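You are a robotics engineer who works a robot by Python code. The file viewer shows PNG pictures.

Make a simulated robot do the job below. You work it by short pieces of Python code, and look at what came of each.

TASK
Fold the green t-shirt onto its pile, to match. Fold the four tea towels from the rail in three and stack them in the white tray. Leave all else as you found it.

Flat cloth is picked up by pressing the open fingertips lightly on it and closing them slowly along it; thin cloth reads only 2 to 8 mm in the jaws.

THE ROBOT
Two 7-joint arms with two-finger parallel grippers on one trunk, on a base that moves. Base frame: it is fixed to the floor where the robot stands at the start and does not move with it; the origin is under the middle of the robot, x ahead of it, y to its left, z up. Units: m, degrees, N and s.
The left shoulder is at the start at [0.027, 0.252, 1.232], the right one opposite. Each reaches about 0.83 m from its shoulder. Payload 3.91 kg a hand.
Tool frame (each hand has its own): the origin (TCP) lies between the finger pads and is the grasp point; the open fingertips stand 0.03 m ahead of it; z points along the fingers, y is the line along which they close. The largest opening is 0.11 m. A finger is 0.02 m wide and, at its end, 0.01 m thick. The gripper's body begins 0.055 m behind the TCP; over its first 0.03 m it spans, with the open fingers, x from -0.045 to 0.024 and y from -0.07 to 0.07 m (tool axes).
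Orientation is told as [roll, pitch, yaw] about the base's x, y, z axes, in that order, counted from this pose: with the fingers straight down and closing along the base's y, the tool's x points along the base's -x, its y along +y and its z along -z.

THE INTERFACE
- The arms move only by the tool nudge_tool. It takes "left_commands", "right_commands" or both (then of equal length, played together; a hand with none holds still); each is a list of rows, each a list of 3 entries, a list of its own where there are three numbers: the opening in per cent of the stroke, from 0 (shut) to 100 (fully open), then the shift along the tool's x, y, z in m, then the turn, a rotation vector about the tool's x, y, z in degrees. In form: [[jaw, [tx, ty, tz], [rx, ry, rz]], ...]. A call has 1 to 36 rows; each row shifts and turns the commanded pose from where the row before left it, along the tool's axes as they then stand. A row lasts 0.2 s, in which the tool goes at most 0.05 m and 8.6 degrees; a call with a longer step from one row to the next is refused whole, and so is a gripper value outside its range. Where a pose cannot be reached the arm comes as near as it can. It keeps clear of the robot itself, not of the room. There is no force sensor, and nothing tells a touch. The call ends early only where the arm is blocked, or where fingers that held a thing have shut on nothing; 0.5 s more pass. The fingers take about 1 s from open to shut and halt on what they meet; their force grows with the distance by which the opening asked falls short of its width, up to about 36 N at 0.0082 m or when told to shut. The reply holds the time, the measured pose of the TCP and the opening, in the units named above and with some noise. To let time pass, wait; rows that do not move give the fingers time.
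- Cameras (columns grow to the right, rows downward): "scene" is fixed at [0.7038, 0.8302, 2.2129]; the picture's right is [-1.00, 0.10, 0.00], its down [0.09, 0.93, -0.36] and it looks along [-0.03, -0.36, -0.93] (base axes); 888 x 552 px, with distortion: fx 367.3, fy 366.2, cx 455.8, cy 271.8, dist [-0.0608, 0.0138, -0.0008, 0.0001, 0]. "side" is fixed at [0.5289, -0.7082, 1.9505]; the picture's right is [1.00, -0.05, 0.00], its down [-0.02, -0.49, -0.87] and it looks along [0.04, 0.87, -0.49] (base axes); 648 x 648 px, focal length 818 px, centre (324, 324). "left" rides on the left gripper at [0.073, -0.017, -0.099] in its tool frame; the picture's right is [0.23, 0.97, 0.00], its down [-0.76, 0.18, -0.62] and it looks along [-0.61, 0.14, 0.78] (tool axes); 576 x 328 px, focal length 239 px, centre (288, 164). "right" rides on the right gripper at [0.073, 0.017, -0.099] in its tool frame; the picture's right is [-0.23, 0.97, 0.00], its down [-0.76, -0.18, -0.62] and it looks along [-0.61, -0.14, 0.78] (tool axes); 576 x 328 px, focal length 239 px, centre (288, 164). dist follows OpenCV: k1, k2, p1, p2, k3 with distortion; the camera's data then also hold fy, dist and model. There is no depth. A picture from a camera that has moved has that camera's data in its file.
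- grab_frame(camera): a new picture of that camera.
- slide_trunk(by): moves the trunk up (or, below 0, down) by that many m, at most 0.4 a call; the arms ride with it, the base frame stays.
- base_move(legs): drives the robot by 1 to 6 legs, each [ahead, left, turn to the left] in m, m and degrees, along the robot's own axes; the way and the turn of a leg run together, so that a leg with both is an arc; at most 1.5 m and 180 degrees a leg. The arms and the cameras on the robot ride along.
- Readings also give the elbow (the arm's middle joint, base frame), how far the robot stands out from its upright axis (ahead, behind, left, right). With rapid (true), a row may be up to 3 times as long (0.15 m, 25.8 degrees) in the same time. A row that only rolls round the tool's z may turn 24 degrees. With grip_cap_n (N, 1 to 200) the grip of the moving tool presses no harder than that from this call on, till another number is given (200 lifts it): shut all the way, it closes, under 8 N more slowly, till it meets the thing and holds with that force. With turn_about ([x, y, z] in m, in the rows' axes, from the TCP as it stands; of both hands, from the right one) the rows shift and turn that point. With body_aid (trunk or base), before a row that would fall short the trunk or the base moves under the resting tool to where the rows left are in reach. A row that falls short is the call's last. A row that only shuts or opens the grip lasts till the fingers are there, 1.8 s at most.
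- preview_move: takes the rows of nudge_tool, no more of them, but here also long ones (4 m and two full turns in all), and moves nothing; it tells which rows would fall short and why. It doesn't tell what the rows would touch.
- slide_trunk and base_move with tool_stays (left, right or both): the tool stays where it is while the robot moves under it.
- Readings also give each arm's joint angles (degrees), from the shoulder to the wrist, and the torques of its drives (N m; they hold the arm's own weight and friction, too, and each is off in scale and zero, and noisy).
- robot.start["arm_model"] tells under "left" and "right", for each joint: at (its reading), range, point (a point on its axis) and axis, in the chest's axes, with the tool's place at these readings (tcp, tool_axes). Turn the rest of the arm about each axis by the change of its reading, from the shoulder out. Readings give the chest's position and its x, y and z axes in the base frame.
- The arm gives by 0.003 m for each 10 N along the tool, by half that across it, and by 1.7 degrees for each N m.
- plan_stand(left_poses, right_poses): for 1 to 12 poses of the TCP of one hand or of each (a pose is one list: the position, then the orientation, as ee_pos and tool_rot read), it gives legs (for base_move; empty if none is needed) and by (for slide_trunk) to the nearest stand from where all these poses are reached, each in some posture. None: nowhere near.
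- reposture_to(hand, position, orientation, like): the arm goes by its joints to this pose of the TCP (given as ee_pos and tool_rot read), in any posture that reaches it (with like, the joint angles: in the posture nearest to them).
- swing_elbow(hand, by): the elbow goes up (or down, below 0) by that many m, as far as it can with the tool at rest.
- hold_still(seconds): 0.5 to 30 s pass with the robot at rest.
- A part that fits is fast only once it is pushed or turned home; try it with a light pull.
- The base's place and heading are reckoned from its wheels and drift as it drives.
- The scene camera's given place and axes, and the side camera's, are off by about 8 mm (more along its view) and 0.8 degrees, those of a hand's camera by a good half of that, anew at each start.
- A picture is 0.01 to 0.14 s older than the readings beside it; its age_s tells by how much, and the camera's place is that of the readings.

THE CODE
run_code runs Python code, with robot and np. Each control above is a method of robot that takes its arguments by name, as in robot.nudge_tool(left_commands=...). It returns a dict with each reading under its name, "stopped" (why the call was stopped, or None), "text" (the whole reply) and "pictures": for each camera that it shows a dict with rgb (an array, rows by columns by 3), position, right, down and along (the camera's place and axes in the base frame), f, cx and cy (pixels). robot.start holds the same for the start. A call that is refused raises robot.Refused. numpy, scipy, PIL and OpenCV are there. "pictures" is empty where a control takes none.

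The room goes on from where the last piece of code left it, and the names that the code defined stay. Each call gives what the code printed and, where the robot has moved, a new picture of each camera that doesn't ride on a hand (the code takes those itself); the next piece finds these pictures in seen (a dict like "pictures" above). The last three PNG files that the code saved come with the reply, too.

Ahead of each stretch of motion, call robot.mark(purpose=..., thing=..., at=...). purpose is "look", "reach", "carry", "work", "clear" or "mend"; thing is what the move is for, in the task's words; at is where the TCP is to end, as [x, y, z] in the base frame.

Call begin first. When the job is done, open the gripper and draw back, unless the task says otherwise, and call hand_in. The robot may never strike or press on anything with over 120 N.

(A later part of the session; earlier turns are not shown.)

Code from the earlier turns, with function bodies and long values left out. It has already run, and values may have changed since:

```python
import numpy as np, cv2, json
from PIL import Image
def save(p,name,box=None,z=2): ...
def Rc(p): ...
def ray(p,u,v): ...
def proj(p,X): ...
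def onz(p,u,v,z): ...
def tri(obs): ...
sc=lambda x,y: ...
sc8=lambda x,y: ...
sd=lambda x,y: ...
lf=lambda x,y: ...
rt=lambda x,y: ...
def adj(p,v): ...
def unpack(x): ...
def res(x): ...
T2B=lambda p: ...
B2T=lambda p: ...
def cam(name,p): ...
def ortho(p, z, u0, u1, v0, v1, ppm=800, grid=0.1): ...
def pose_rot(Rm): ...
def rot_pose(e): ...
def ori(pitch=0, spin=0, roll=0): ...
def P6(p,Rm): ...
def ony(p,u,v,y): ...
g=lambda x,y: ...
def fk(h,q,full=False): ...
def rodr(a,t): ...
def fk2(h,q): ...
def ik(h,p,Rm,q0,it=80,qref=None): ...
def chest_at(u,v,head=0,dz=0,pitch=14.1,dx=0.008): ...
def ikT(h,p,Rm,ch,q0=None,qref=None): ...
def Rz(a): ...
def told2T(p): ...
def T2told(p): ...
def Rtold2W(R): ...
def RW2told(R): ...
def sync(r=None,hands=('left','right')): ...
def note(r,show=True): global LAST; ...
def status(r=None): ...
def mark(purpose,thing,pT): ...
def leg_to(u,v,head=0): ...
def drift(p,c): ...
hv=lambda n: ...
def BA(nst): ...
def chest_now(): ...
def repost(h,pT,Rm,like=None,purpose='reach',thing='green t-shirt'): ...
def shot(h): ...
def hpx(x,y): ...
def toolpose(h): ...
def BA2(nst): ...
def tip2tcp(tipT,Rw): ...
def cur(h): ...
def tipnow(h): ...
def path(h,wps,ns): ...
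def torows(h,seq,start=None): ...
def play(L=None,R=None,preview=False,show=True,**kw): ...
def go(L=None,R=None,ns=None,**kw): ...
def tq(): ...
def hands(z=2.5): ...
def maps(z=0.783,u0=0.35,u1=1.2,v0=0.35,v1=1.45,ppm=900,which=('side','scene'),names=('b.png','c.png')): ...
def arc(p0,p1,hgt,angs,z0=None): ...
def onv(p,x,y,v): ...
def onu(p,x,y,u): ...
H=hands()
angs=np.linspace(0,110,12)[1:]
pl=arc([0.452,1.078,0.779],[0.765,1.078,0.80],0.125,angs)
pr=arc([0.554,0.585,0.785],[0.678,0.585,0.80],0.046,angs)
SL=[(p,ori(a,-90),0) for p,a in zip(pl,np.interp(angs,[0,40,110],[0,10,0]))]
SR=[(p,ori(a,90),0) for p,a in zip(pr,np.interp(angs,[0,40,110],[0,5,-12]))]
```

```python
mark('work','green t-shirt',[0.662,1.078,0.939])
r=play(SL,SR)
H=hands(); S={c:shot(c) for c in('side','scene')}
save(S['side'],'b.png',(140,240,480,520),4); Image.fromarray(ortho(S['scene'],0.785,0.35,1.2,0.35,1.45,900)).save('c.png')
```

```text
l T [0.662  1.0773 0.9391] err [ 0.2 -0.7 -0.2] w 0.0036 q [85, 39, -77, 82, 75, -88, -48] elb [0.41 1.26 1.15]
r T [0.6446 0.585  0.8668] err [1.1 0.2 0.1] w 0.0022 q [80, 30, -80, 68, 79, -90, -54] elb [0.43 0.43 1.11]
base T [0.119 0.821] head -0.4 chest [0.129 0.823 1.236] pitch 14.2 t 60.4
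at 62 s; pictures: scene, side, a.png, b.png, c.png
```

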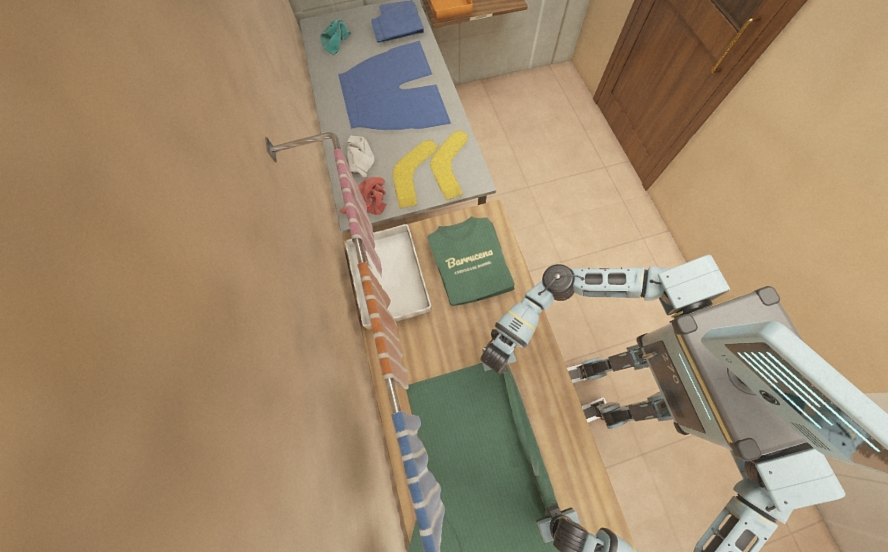

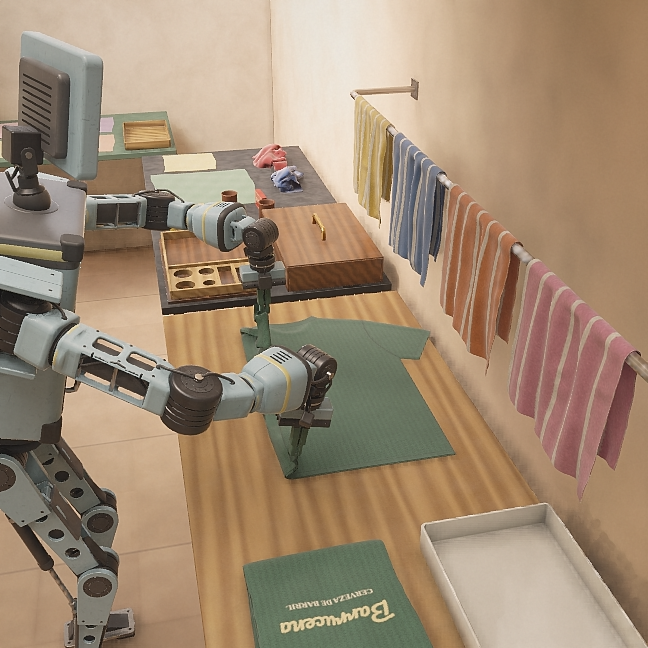

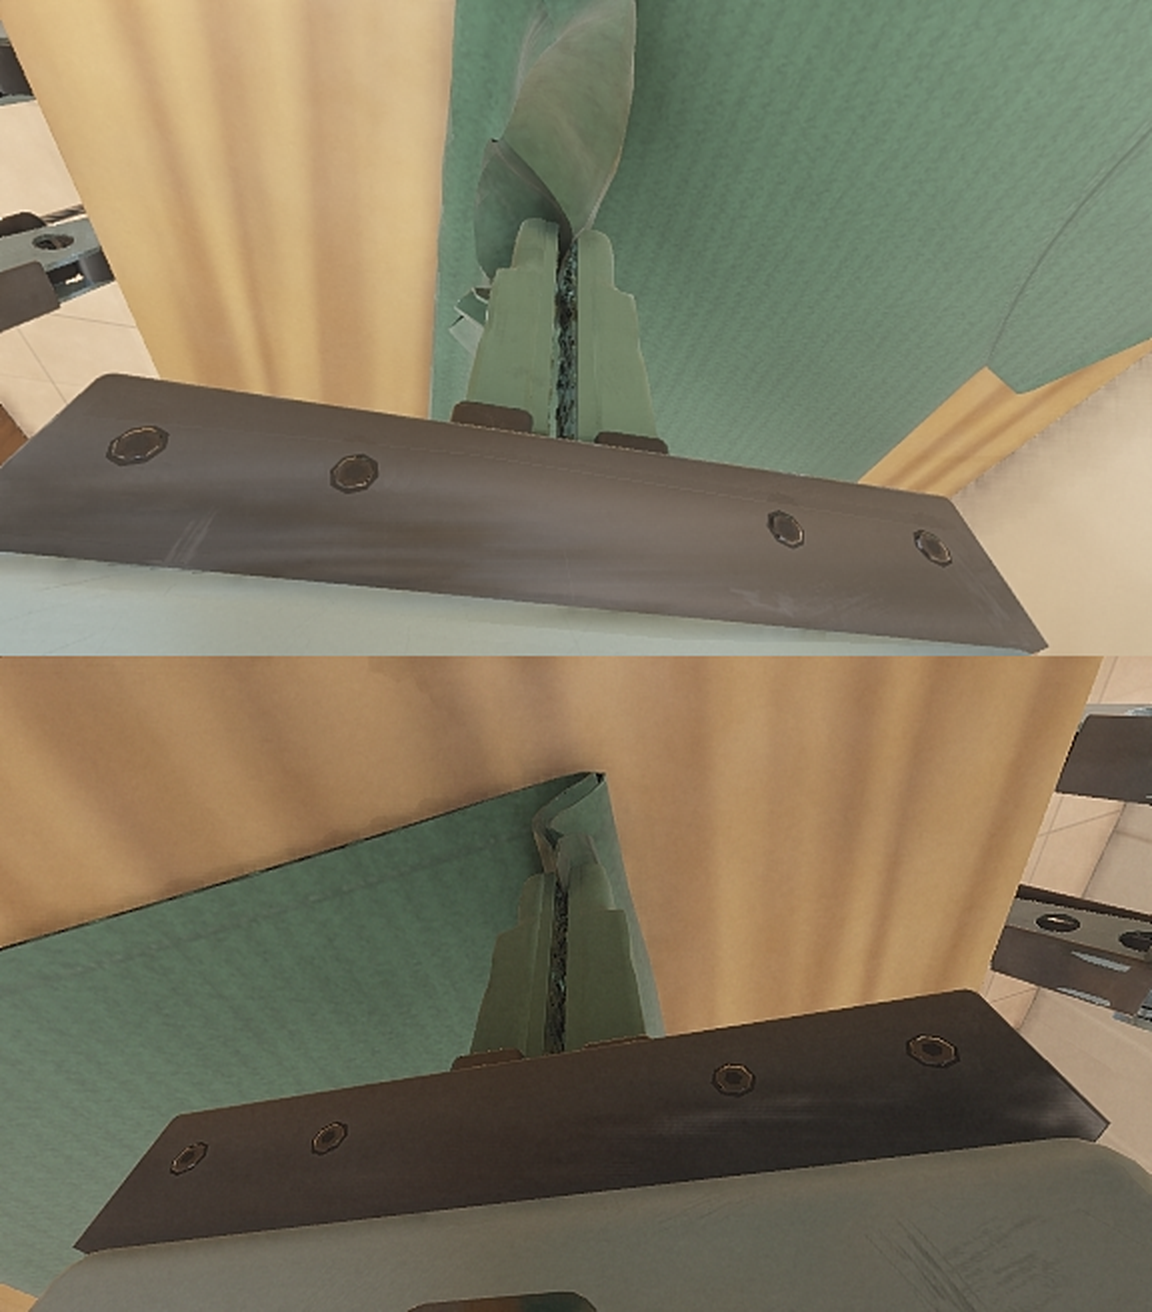

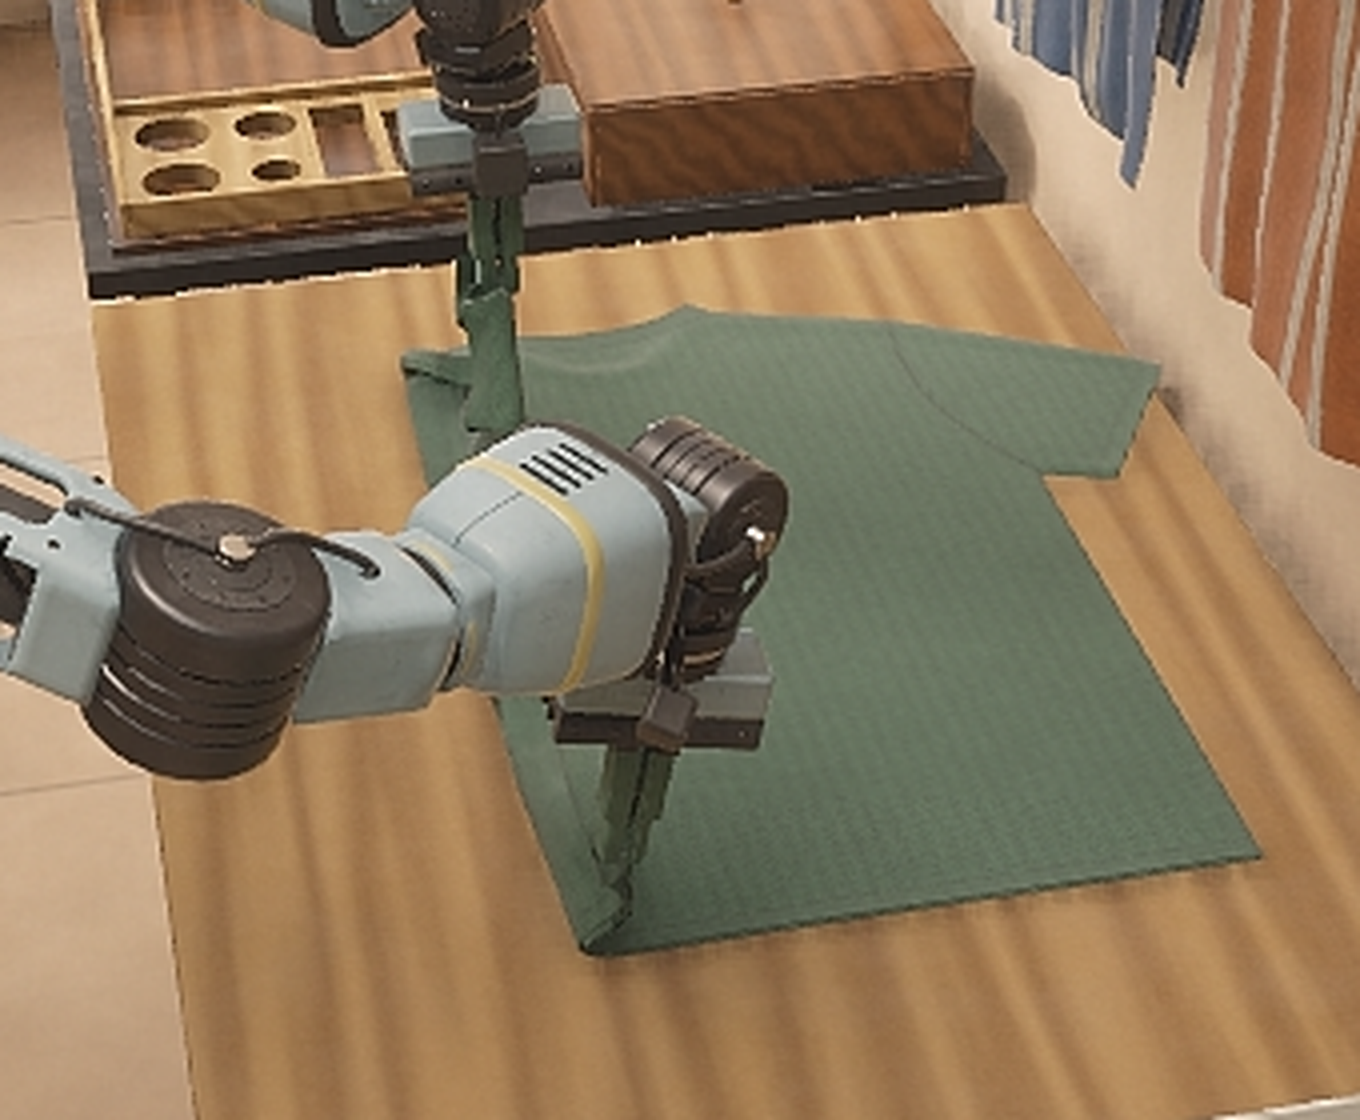

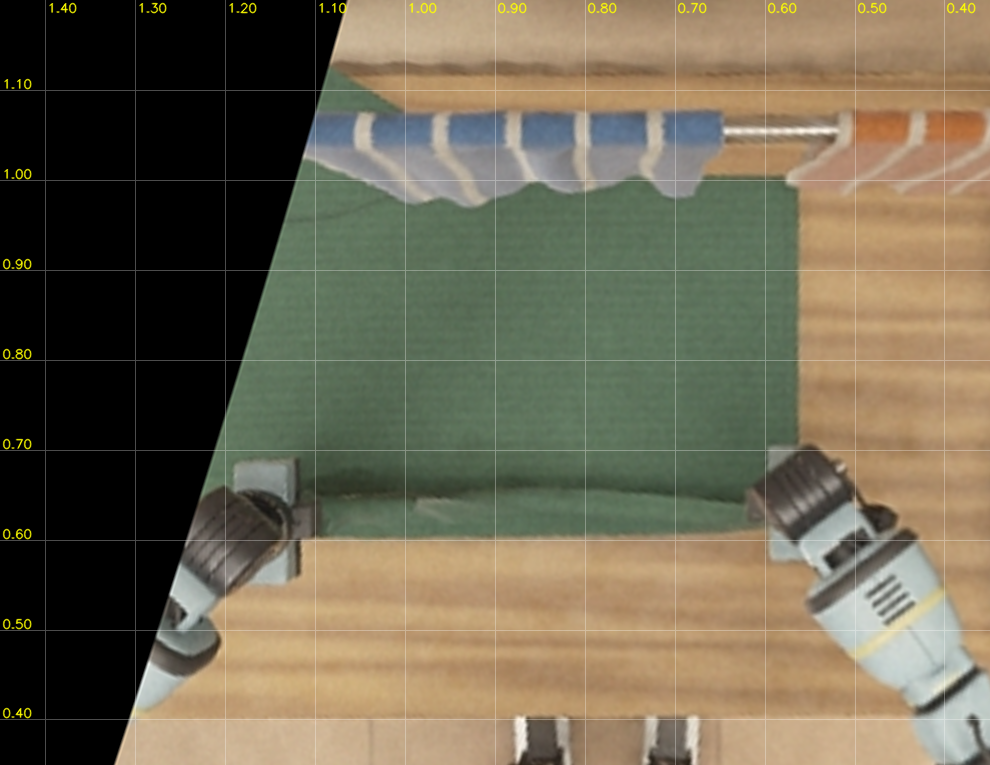

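```python
L=[([0.722,1.078,0.862],ori(4,-90),None),([0.760,1.078,0.803],ori(4,-90),None)]
R=[([0.660,0.585,0.820],ori(-12,90),None),([0.675,0.585,0.800],ori(-12,90),None)]
r=go(L,R,[3,4],preview=True)
if 'every row' in r['text']:
    mark('work','green t-shirt',[0.758,1.078,0.833])
    r=go(L,R,[3,4])
    H=hands(); S={c:shot(c) for c in('side','scene')}
    save(S['side'],'b.png',(140,240,480,520),4); Image.fromarray(ortho(S['scene'],0.785,0.35,1.2,0.35,1.45,900)).save('c.png')
```

```text
rows 7 max step 0.0279 1.3
every row is in reach
l T [0.7579 1.078  0.8326] err [-0.   0.  -0.3] w 0.0036 q [81, 16, -78, 33, 72, -71, -73] elb [0.46 1.14 1.11]
r T [0.6815 0.5848 0.8296] err [ 0.3 -0.1  0.3] w 0.0024 q [80, 19, -80, 45, 78, -86, -66] elb [0.44 0.49 1.1 ]
base T [0.119 0.821] head -0.4 chest [0.129 0.823 1.237] pitch 14.1 t 63.4
at 64 s; pictures: scene, side, a.png, b.png, c.png
```

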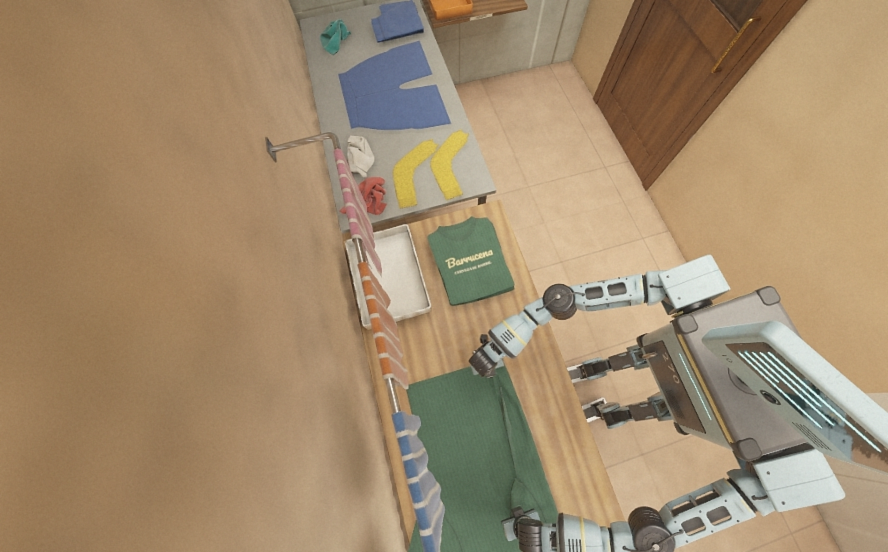

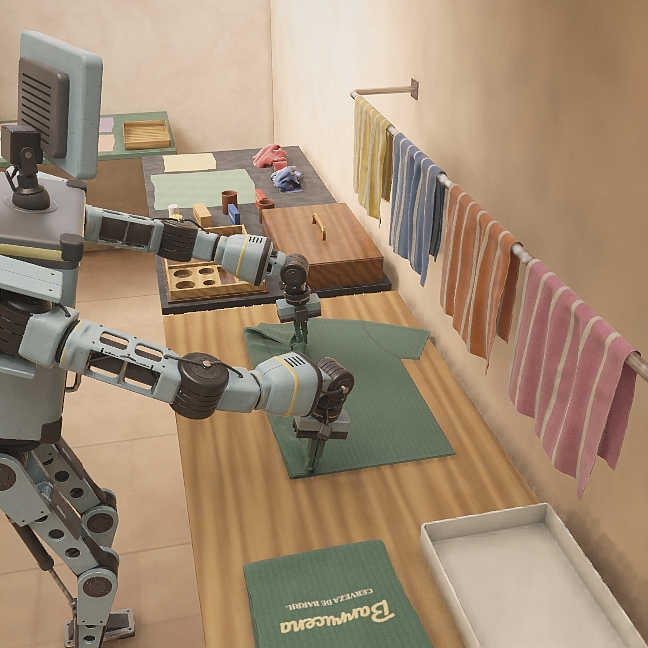

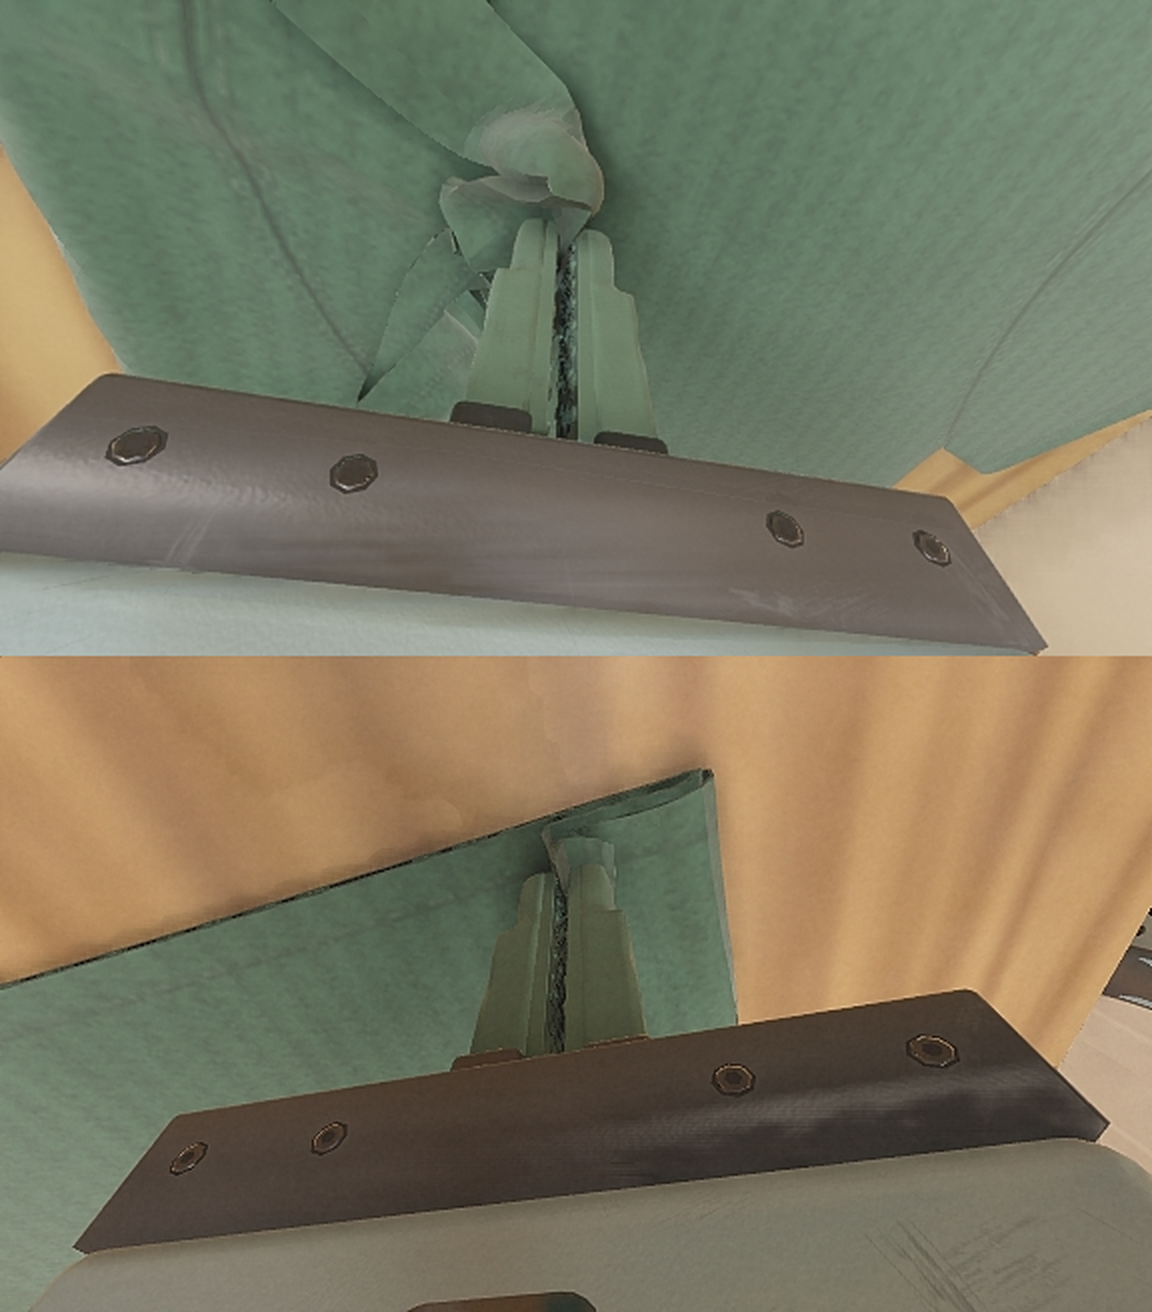

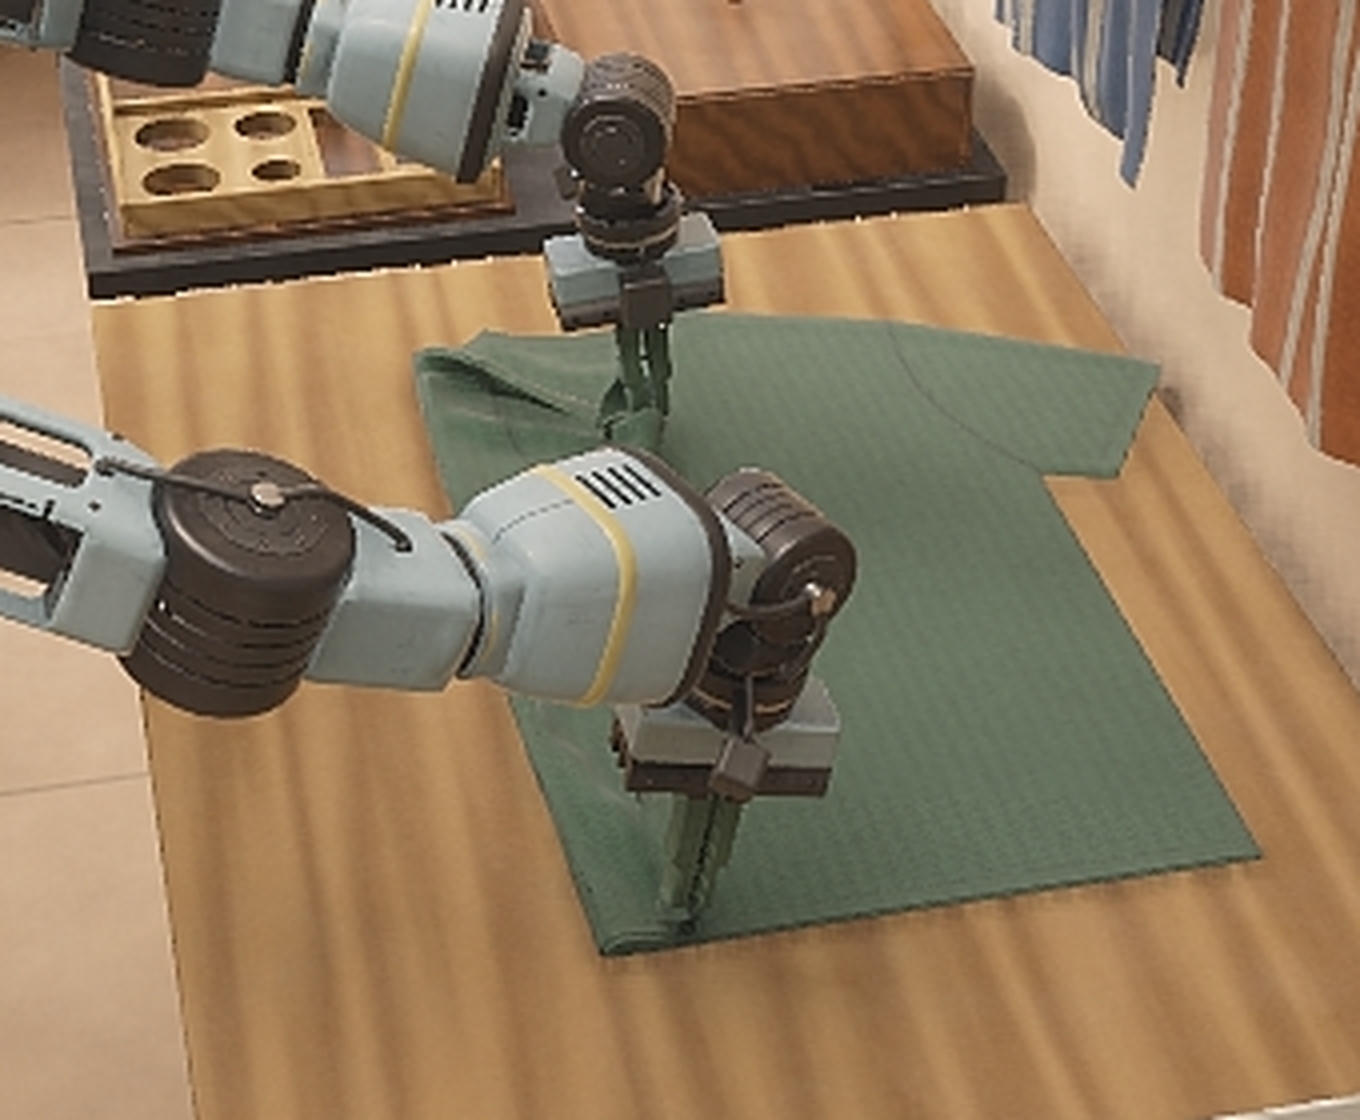

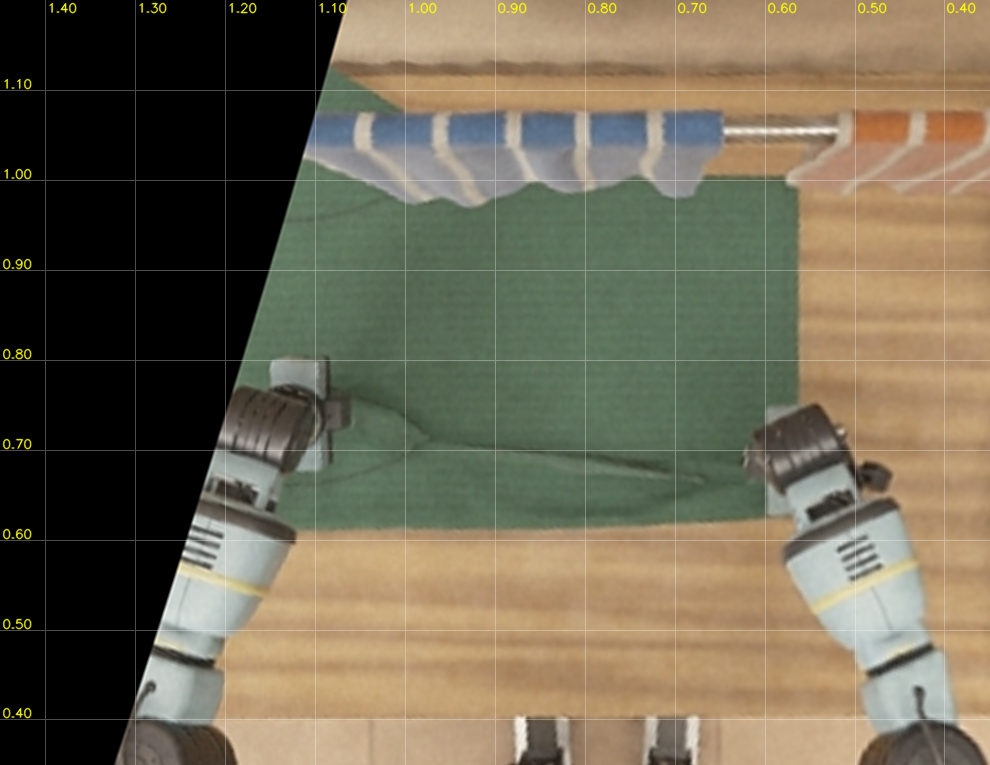

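```python
mark('clear','green t-shirt',[0.80,1.078,0.87])
L=[([0.778,1.078,0.803],ori(8,-90),0.04),([0.810,1.078,0.812],ori(16,-90),0.045),([0.815,1.078,0.850],ori(18,-90),0.045)]
R=[([0.693,0.585,0.800],ori(-10,90),0.04),([0.725,0.585,0.808],ori(-2,90),0.045),([0.728,0.585,0.845],ori(0,90),0.045)]
r=go(L,R,[4,3,2],preview=True)
if 'every row' in r['text']:
    r=go(L,R,[4,3,2])
    H=hands(); S={c:shot(c) for c in('side','scene')}
    save(S['side'],'b.png',(140,240,480,520),4); Image.fromarray(ortho(S['scene'],0.785,0.35,1.2,0.35,1.45,900)).save('c.png')
```

```text
rows 9 max step 0.0239 2.7
every row is in reach
l T [0.8056 1.0787 0.8774] err [-0.3  0.6 -1.1] w 0.0437 q [85, 20, -80, 40, 69, -62, -67] elb [0.46 1.16 1.13]
r T [0.7285 0.5844 0.8748] err [ 0.6 -0.5 -0.2] w 0.0461 q [84, 22, -81, 50, 75, -80, -62] elb [0.45 0.47 1.13]
base T [0.119 0.821] head -0.4 chest [0.129 0.823 1.236] pitch 14.3 t 66.2
at 66 s; pictures: scene, side, a.png, b.png, c.png
```

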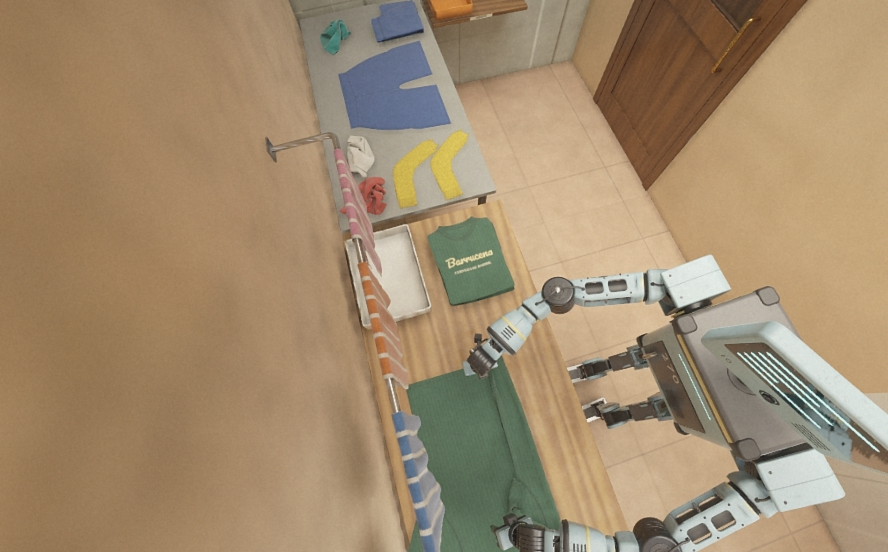

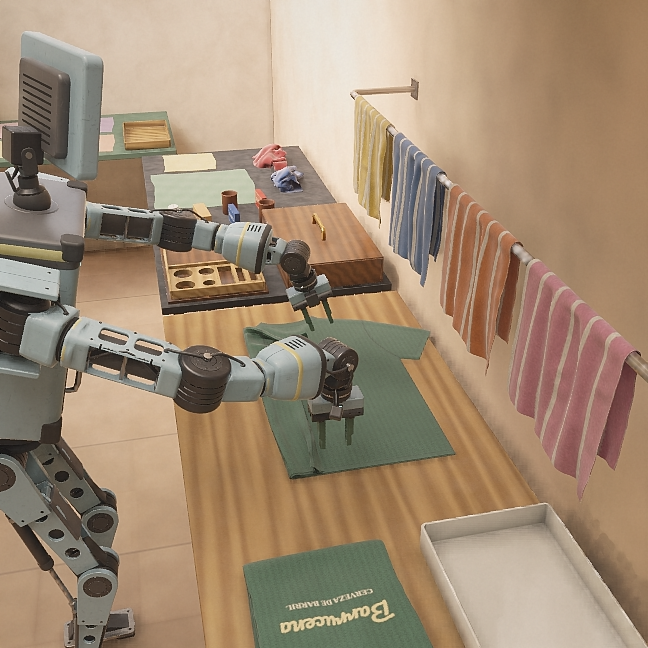

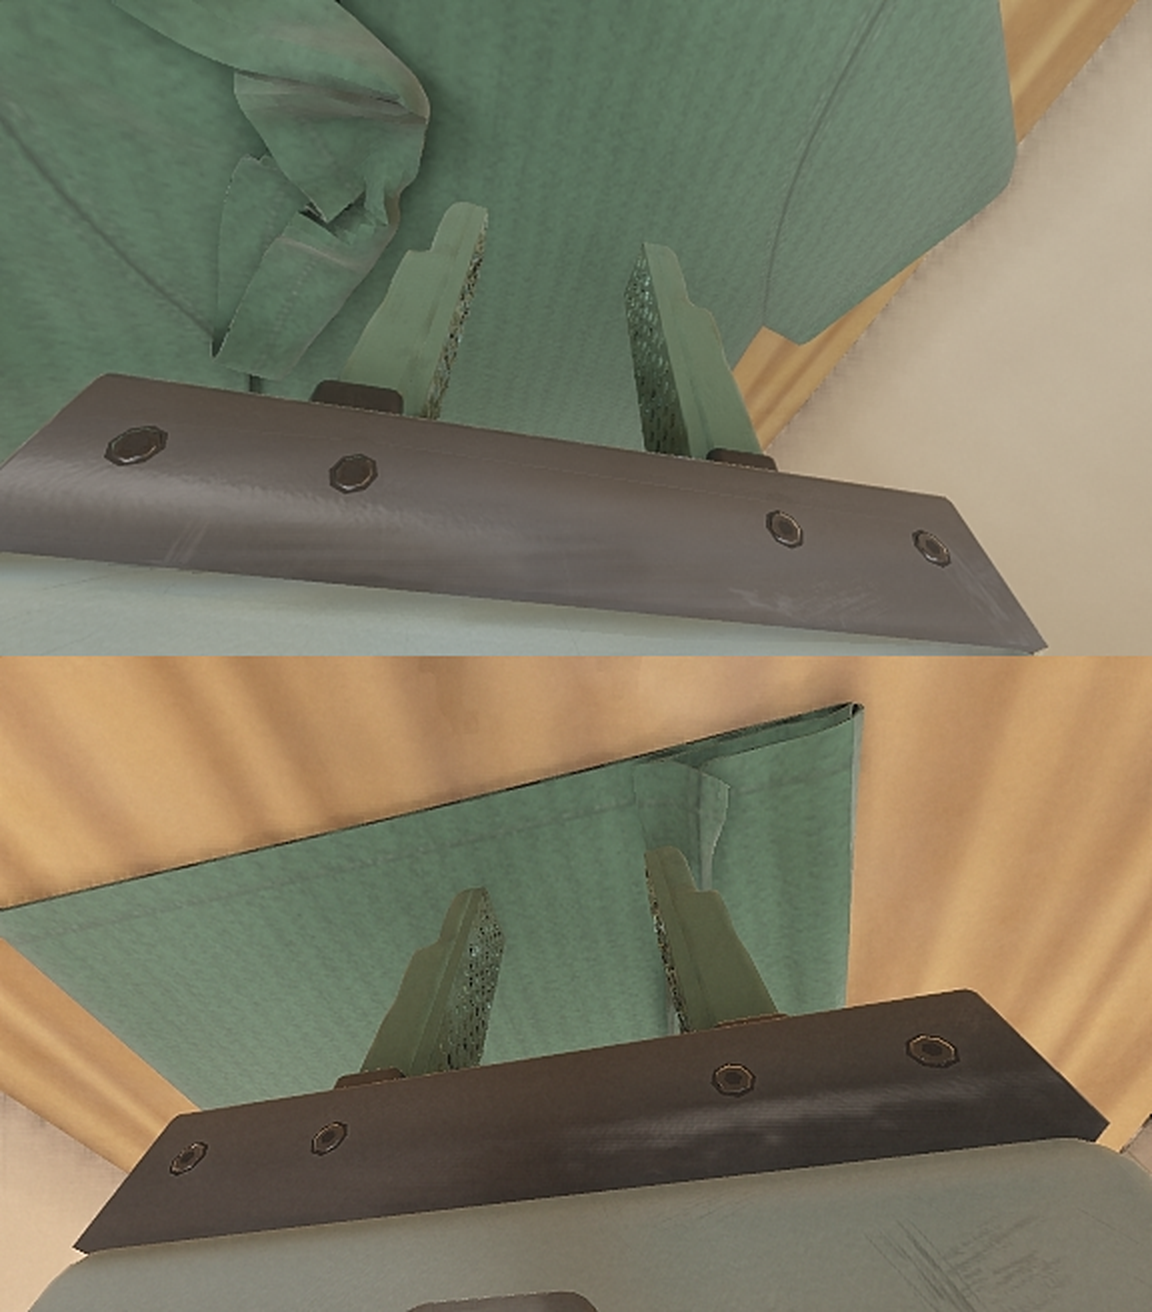

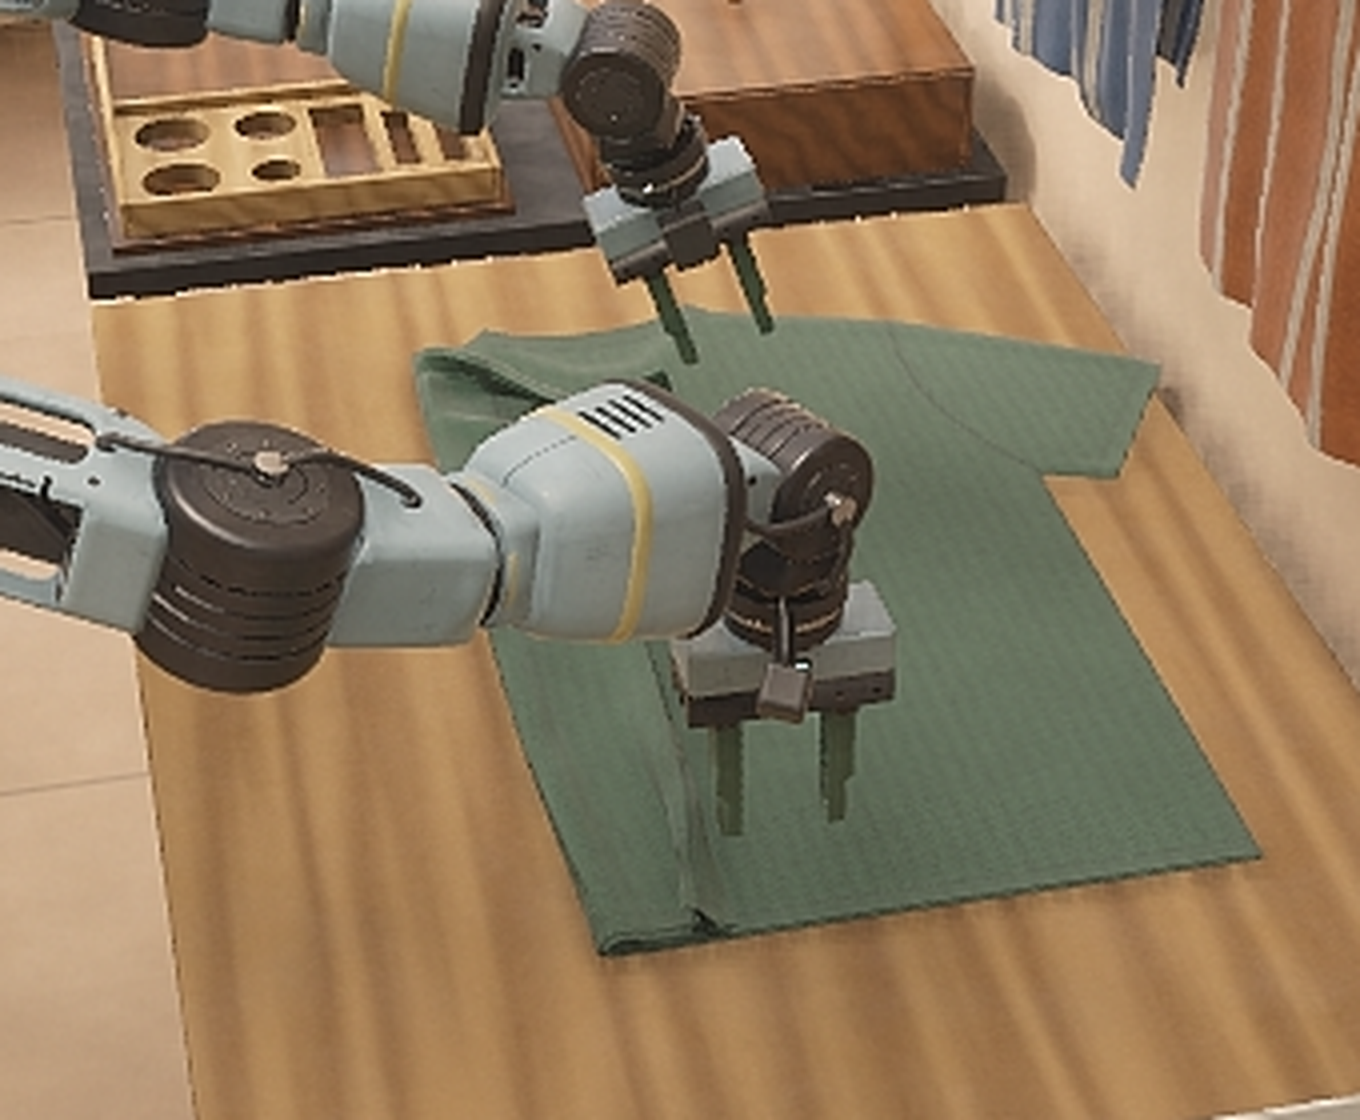

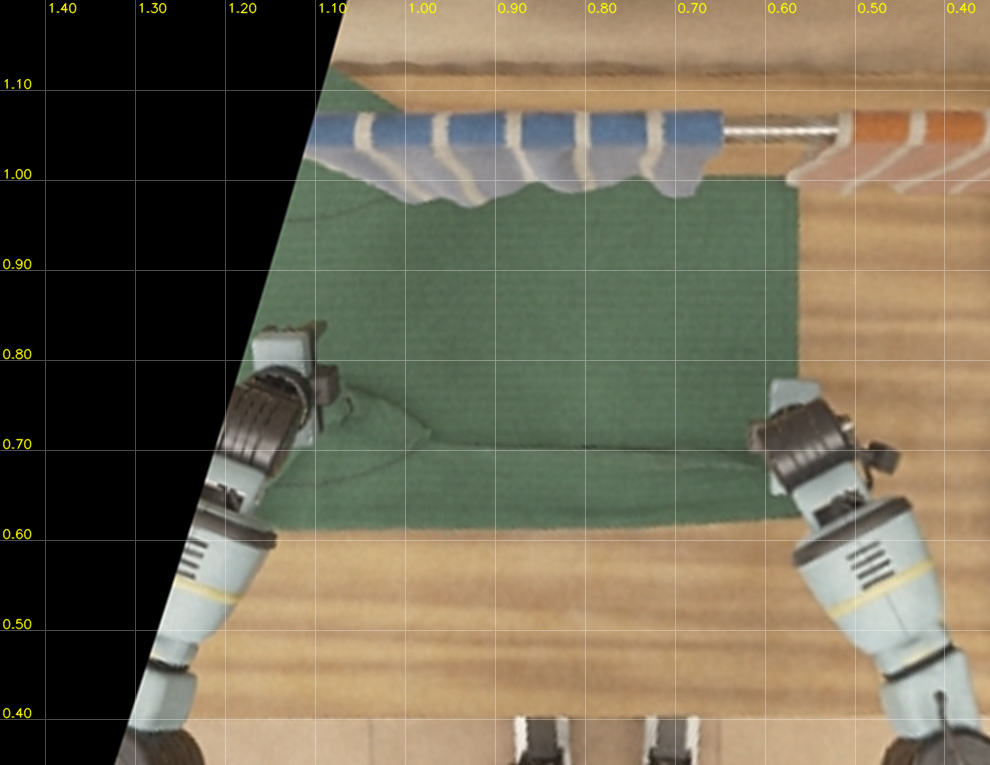

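```python
Image.fromarray(ortho(H['left'],0.792,0.58,0.9,0.9,1.2,3200,0.05)).save('a.png')
Image.fromarray(ortho(H['right'],0.792,0.58,0.8,0.52,0.8,3600,0.05)).save('b.png')
save(H['left'],'c.png',(60,0,260,200),5)
```

```text
at 66 s; pictures: a.png, b.png, c.png
```

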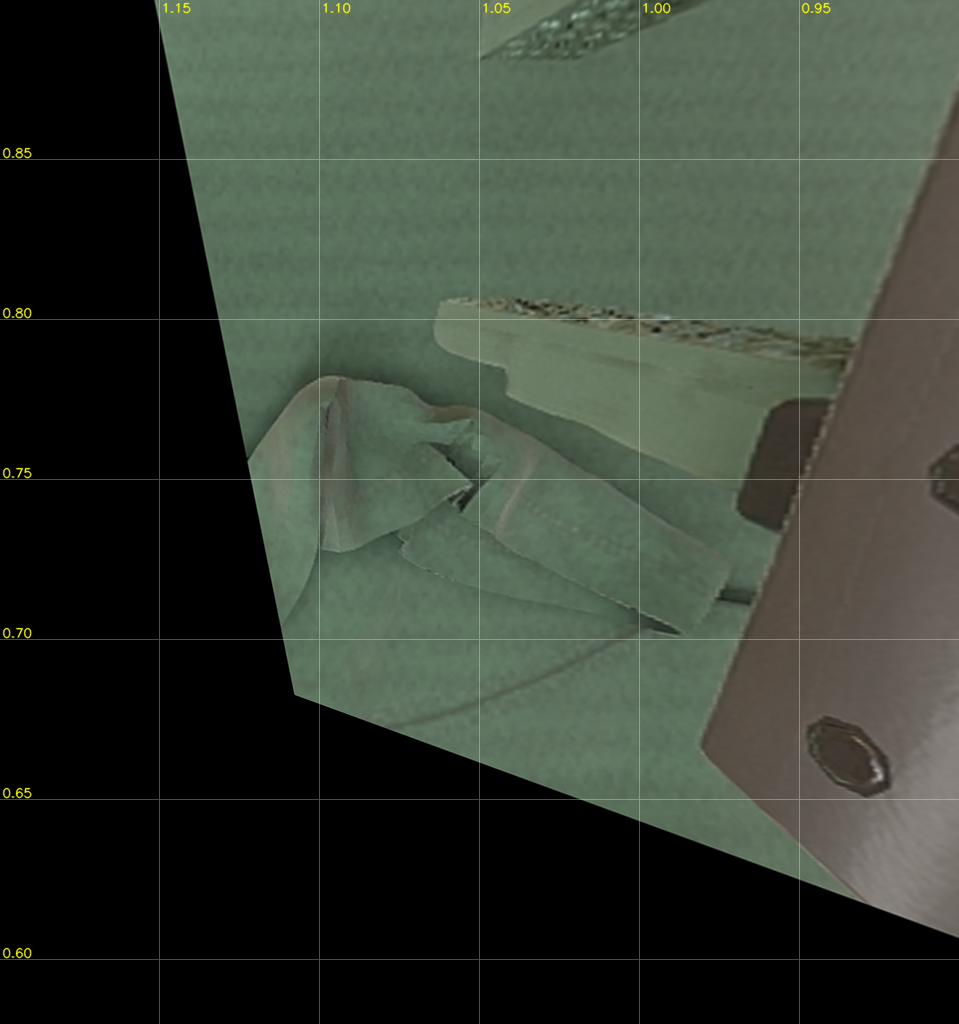

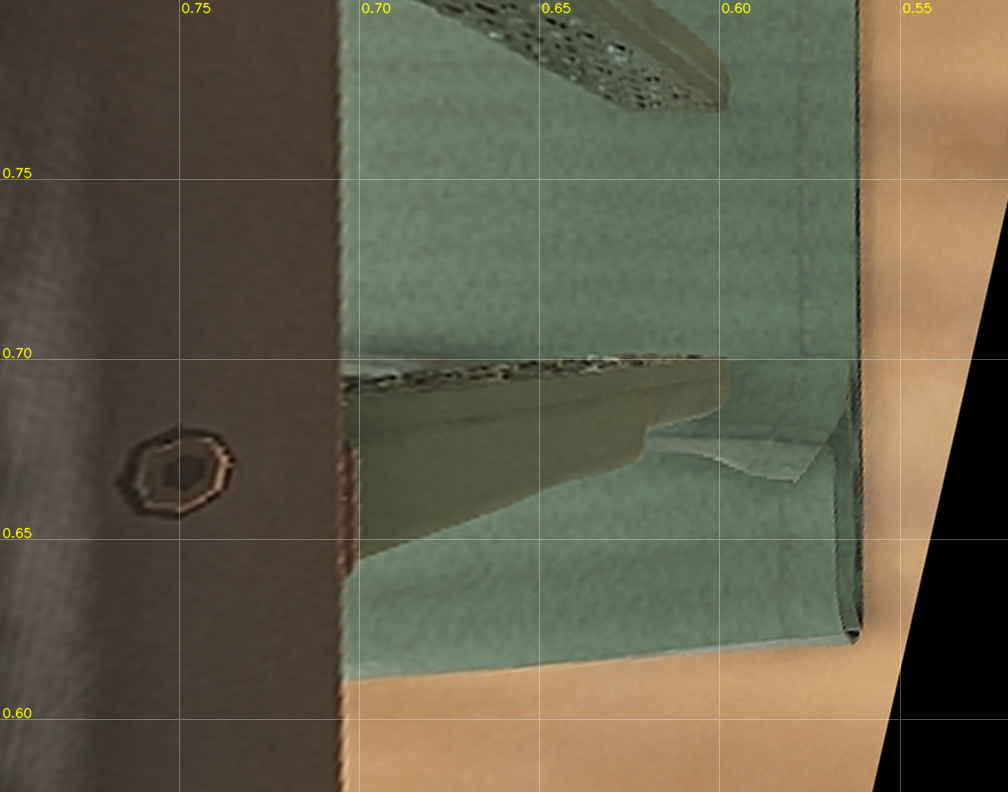

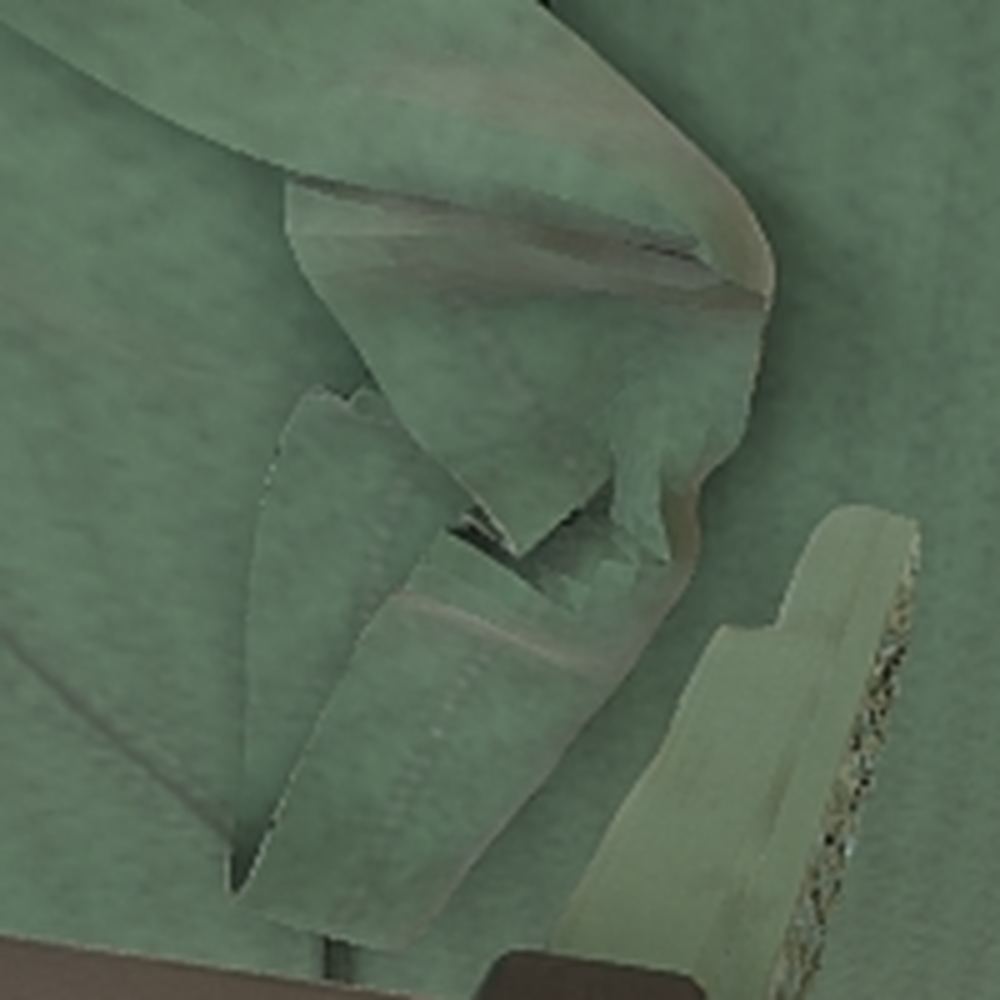

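```python
save(S['side'],'a.png',(235,305,345,365),10)
Xl,e=tri([(S['side'],140+668/4-.5,240+374/4-.5),(H['left'],60+768/5-.5,295/5-.5)]); print(np.round(B2T(Xl),3),e)
for z in (0.79,0.80,0.81,0.82):
    p=onz(H['left'],60+768/5-.5,295/5-.5,z); print(z,np.round(B2T(p),3),np.round((proj(S['side'],p)[0]+.5-[235,305])*10))
```

```text
[0.778 1.103 0.818] [array([ 0.5, -0.1]), array([-2.6, -0.8])]
0.79 [0.782 1.093 0.79 ] [748. 386.]
0.8 [0.781 1.097 0.8  ] [742. 349.]
0.81 [0.78 1.1  0.81] [735. 312.]
0.82 [0.779 1.103 0.82 ] [729. 275.]
at 66 s; pictures: a.png
```

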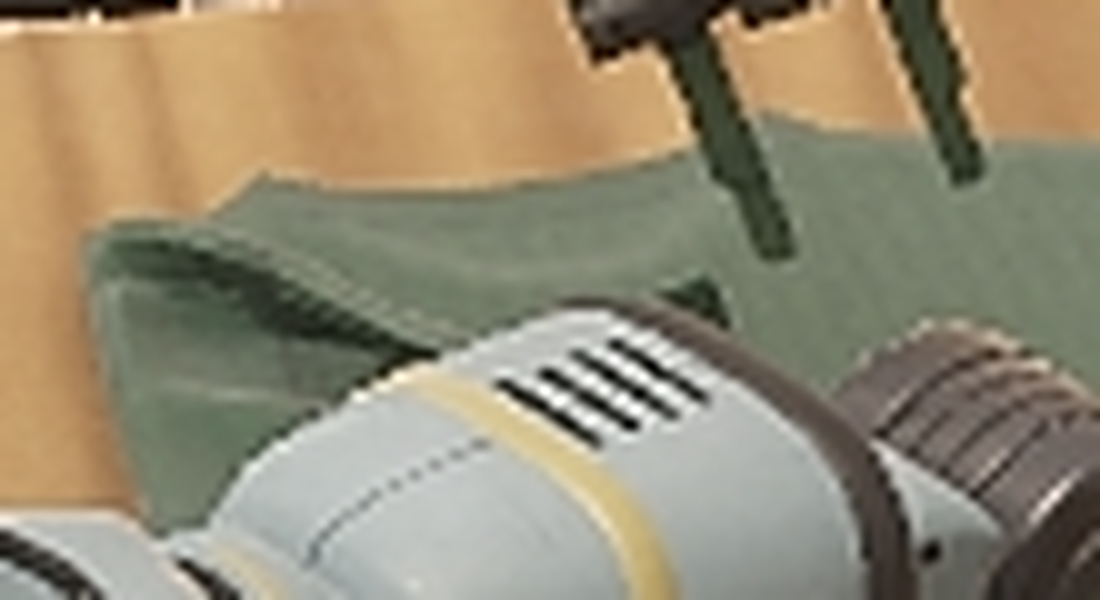

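```python
mark('mend','green t-shirt',[0.85,1.085,0.815])
r=robot.slide_trunk(by=-0.10,tool_stays='both'); note(r); sync(r); print(r['stands out'],r['chest position'])
L=[([0.735,1.075,0.845],ori(20,-40),0.045),([0.690,1.072,0.815],ori(28,0),0.045),([0.688,1.072,0.793],ori(28,0),0.045),([0.78,1.076,0.7925],ori(32,0),0.055),([0.865,1.082,0.7925],ori(38,0),0.07),([0.87,1.082,0.83],ori(38,0),0.07)]
R=[([0.70,0.61,0.845],ori(0,70),0.045),([0.67,0.64,0.84],ori(0,35),0.045),([0.655,0.66,0.835],ori(0,20),0.045),([0.64,0.67,0.83],ori(0,0),0.045),(None,None,None),(None,None,None)]
ns=[6,5,2,6,6,2]
r=go(L,R,ns,preview=True)
```

```text
l T [0.8062 1.078  0.8782] err [ 0.4  0.1 -0.3] w 0.0437 q [104, 33, -76, 69, 67, -76, -54] elb [0.48 1.23 1.06]
r T [0.7281 0.585  0.8757] err [ 0.1 -0.   0.7] w 0.0461 q [103, 33, -75, 75, 76, -93, -50] elb [0.47 0.41 1.06]
base T [0.119 0.821] head -0.4 chest [0.17  0.822 1.133] pitch 27.9 t 68.4
[0.72, 0.3, 0.48, 0.48] [0.0174, 0.8372, 1.1331]
rows 27 max step 0.0247 8.3
every row is in reach
at 68 s; pictures: scene, side
```

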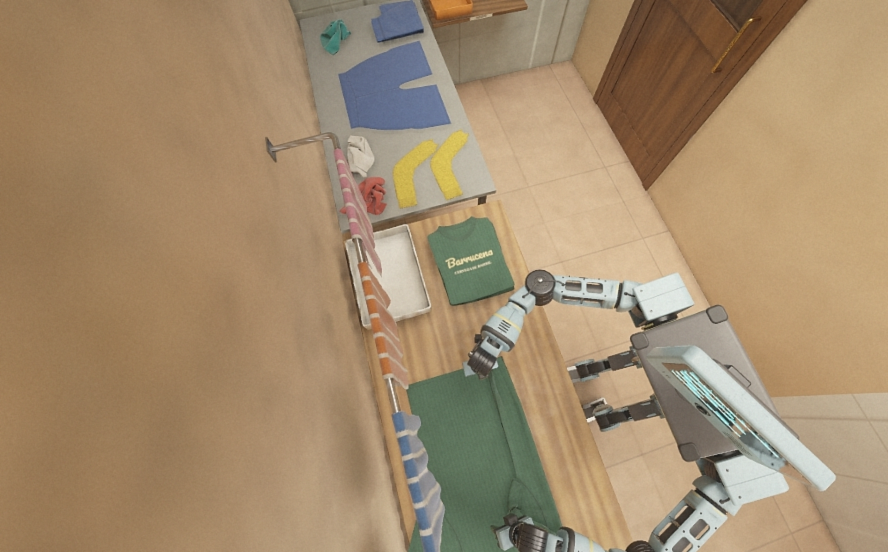

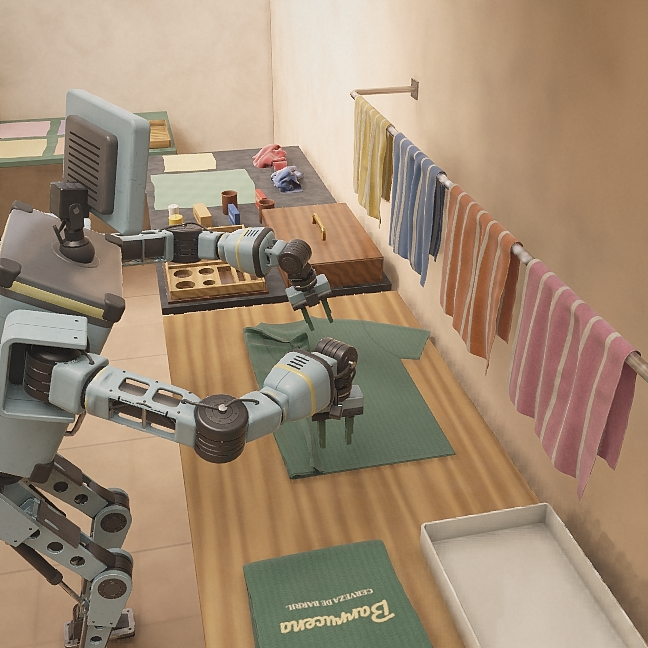

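```python
r=go(L[:3],R[:2]+[R[2]],ns[:3]); tq()
H=hands()
```

```text
l T [0.6735 1.0721 0.8182] err [-0.4  0.1 -1.3] w 0.0437 q [80, 50, -66, 110, 42, -77, 58] elb [0.39 1.31 0.98]
r T [0.6554 0.6607 0.8649] err [ 0.3  0.8 -0.1] w 0.0461 q [96, 31, -70, 94, 71, -99, 37] elb [0.47 0.42 1.02]
base T [0.119 0.821] head -0.4 chest [0.171 0.823 1.13 ] pitch 28.2 t 71.4
l tip [0.6877 1.0722 0.7918] tq [15.54, 4.27, 6.47, 3.92, -0.54, 0.21, 0.07]
r tip [0.6553 0.6607 0.8349] tq [18.48, 0.56, 6.33, 2.42, 0.03, -0.03, -0.02]
at 71 s; pictures: scene, side, a.png
```

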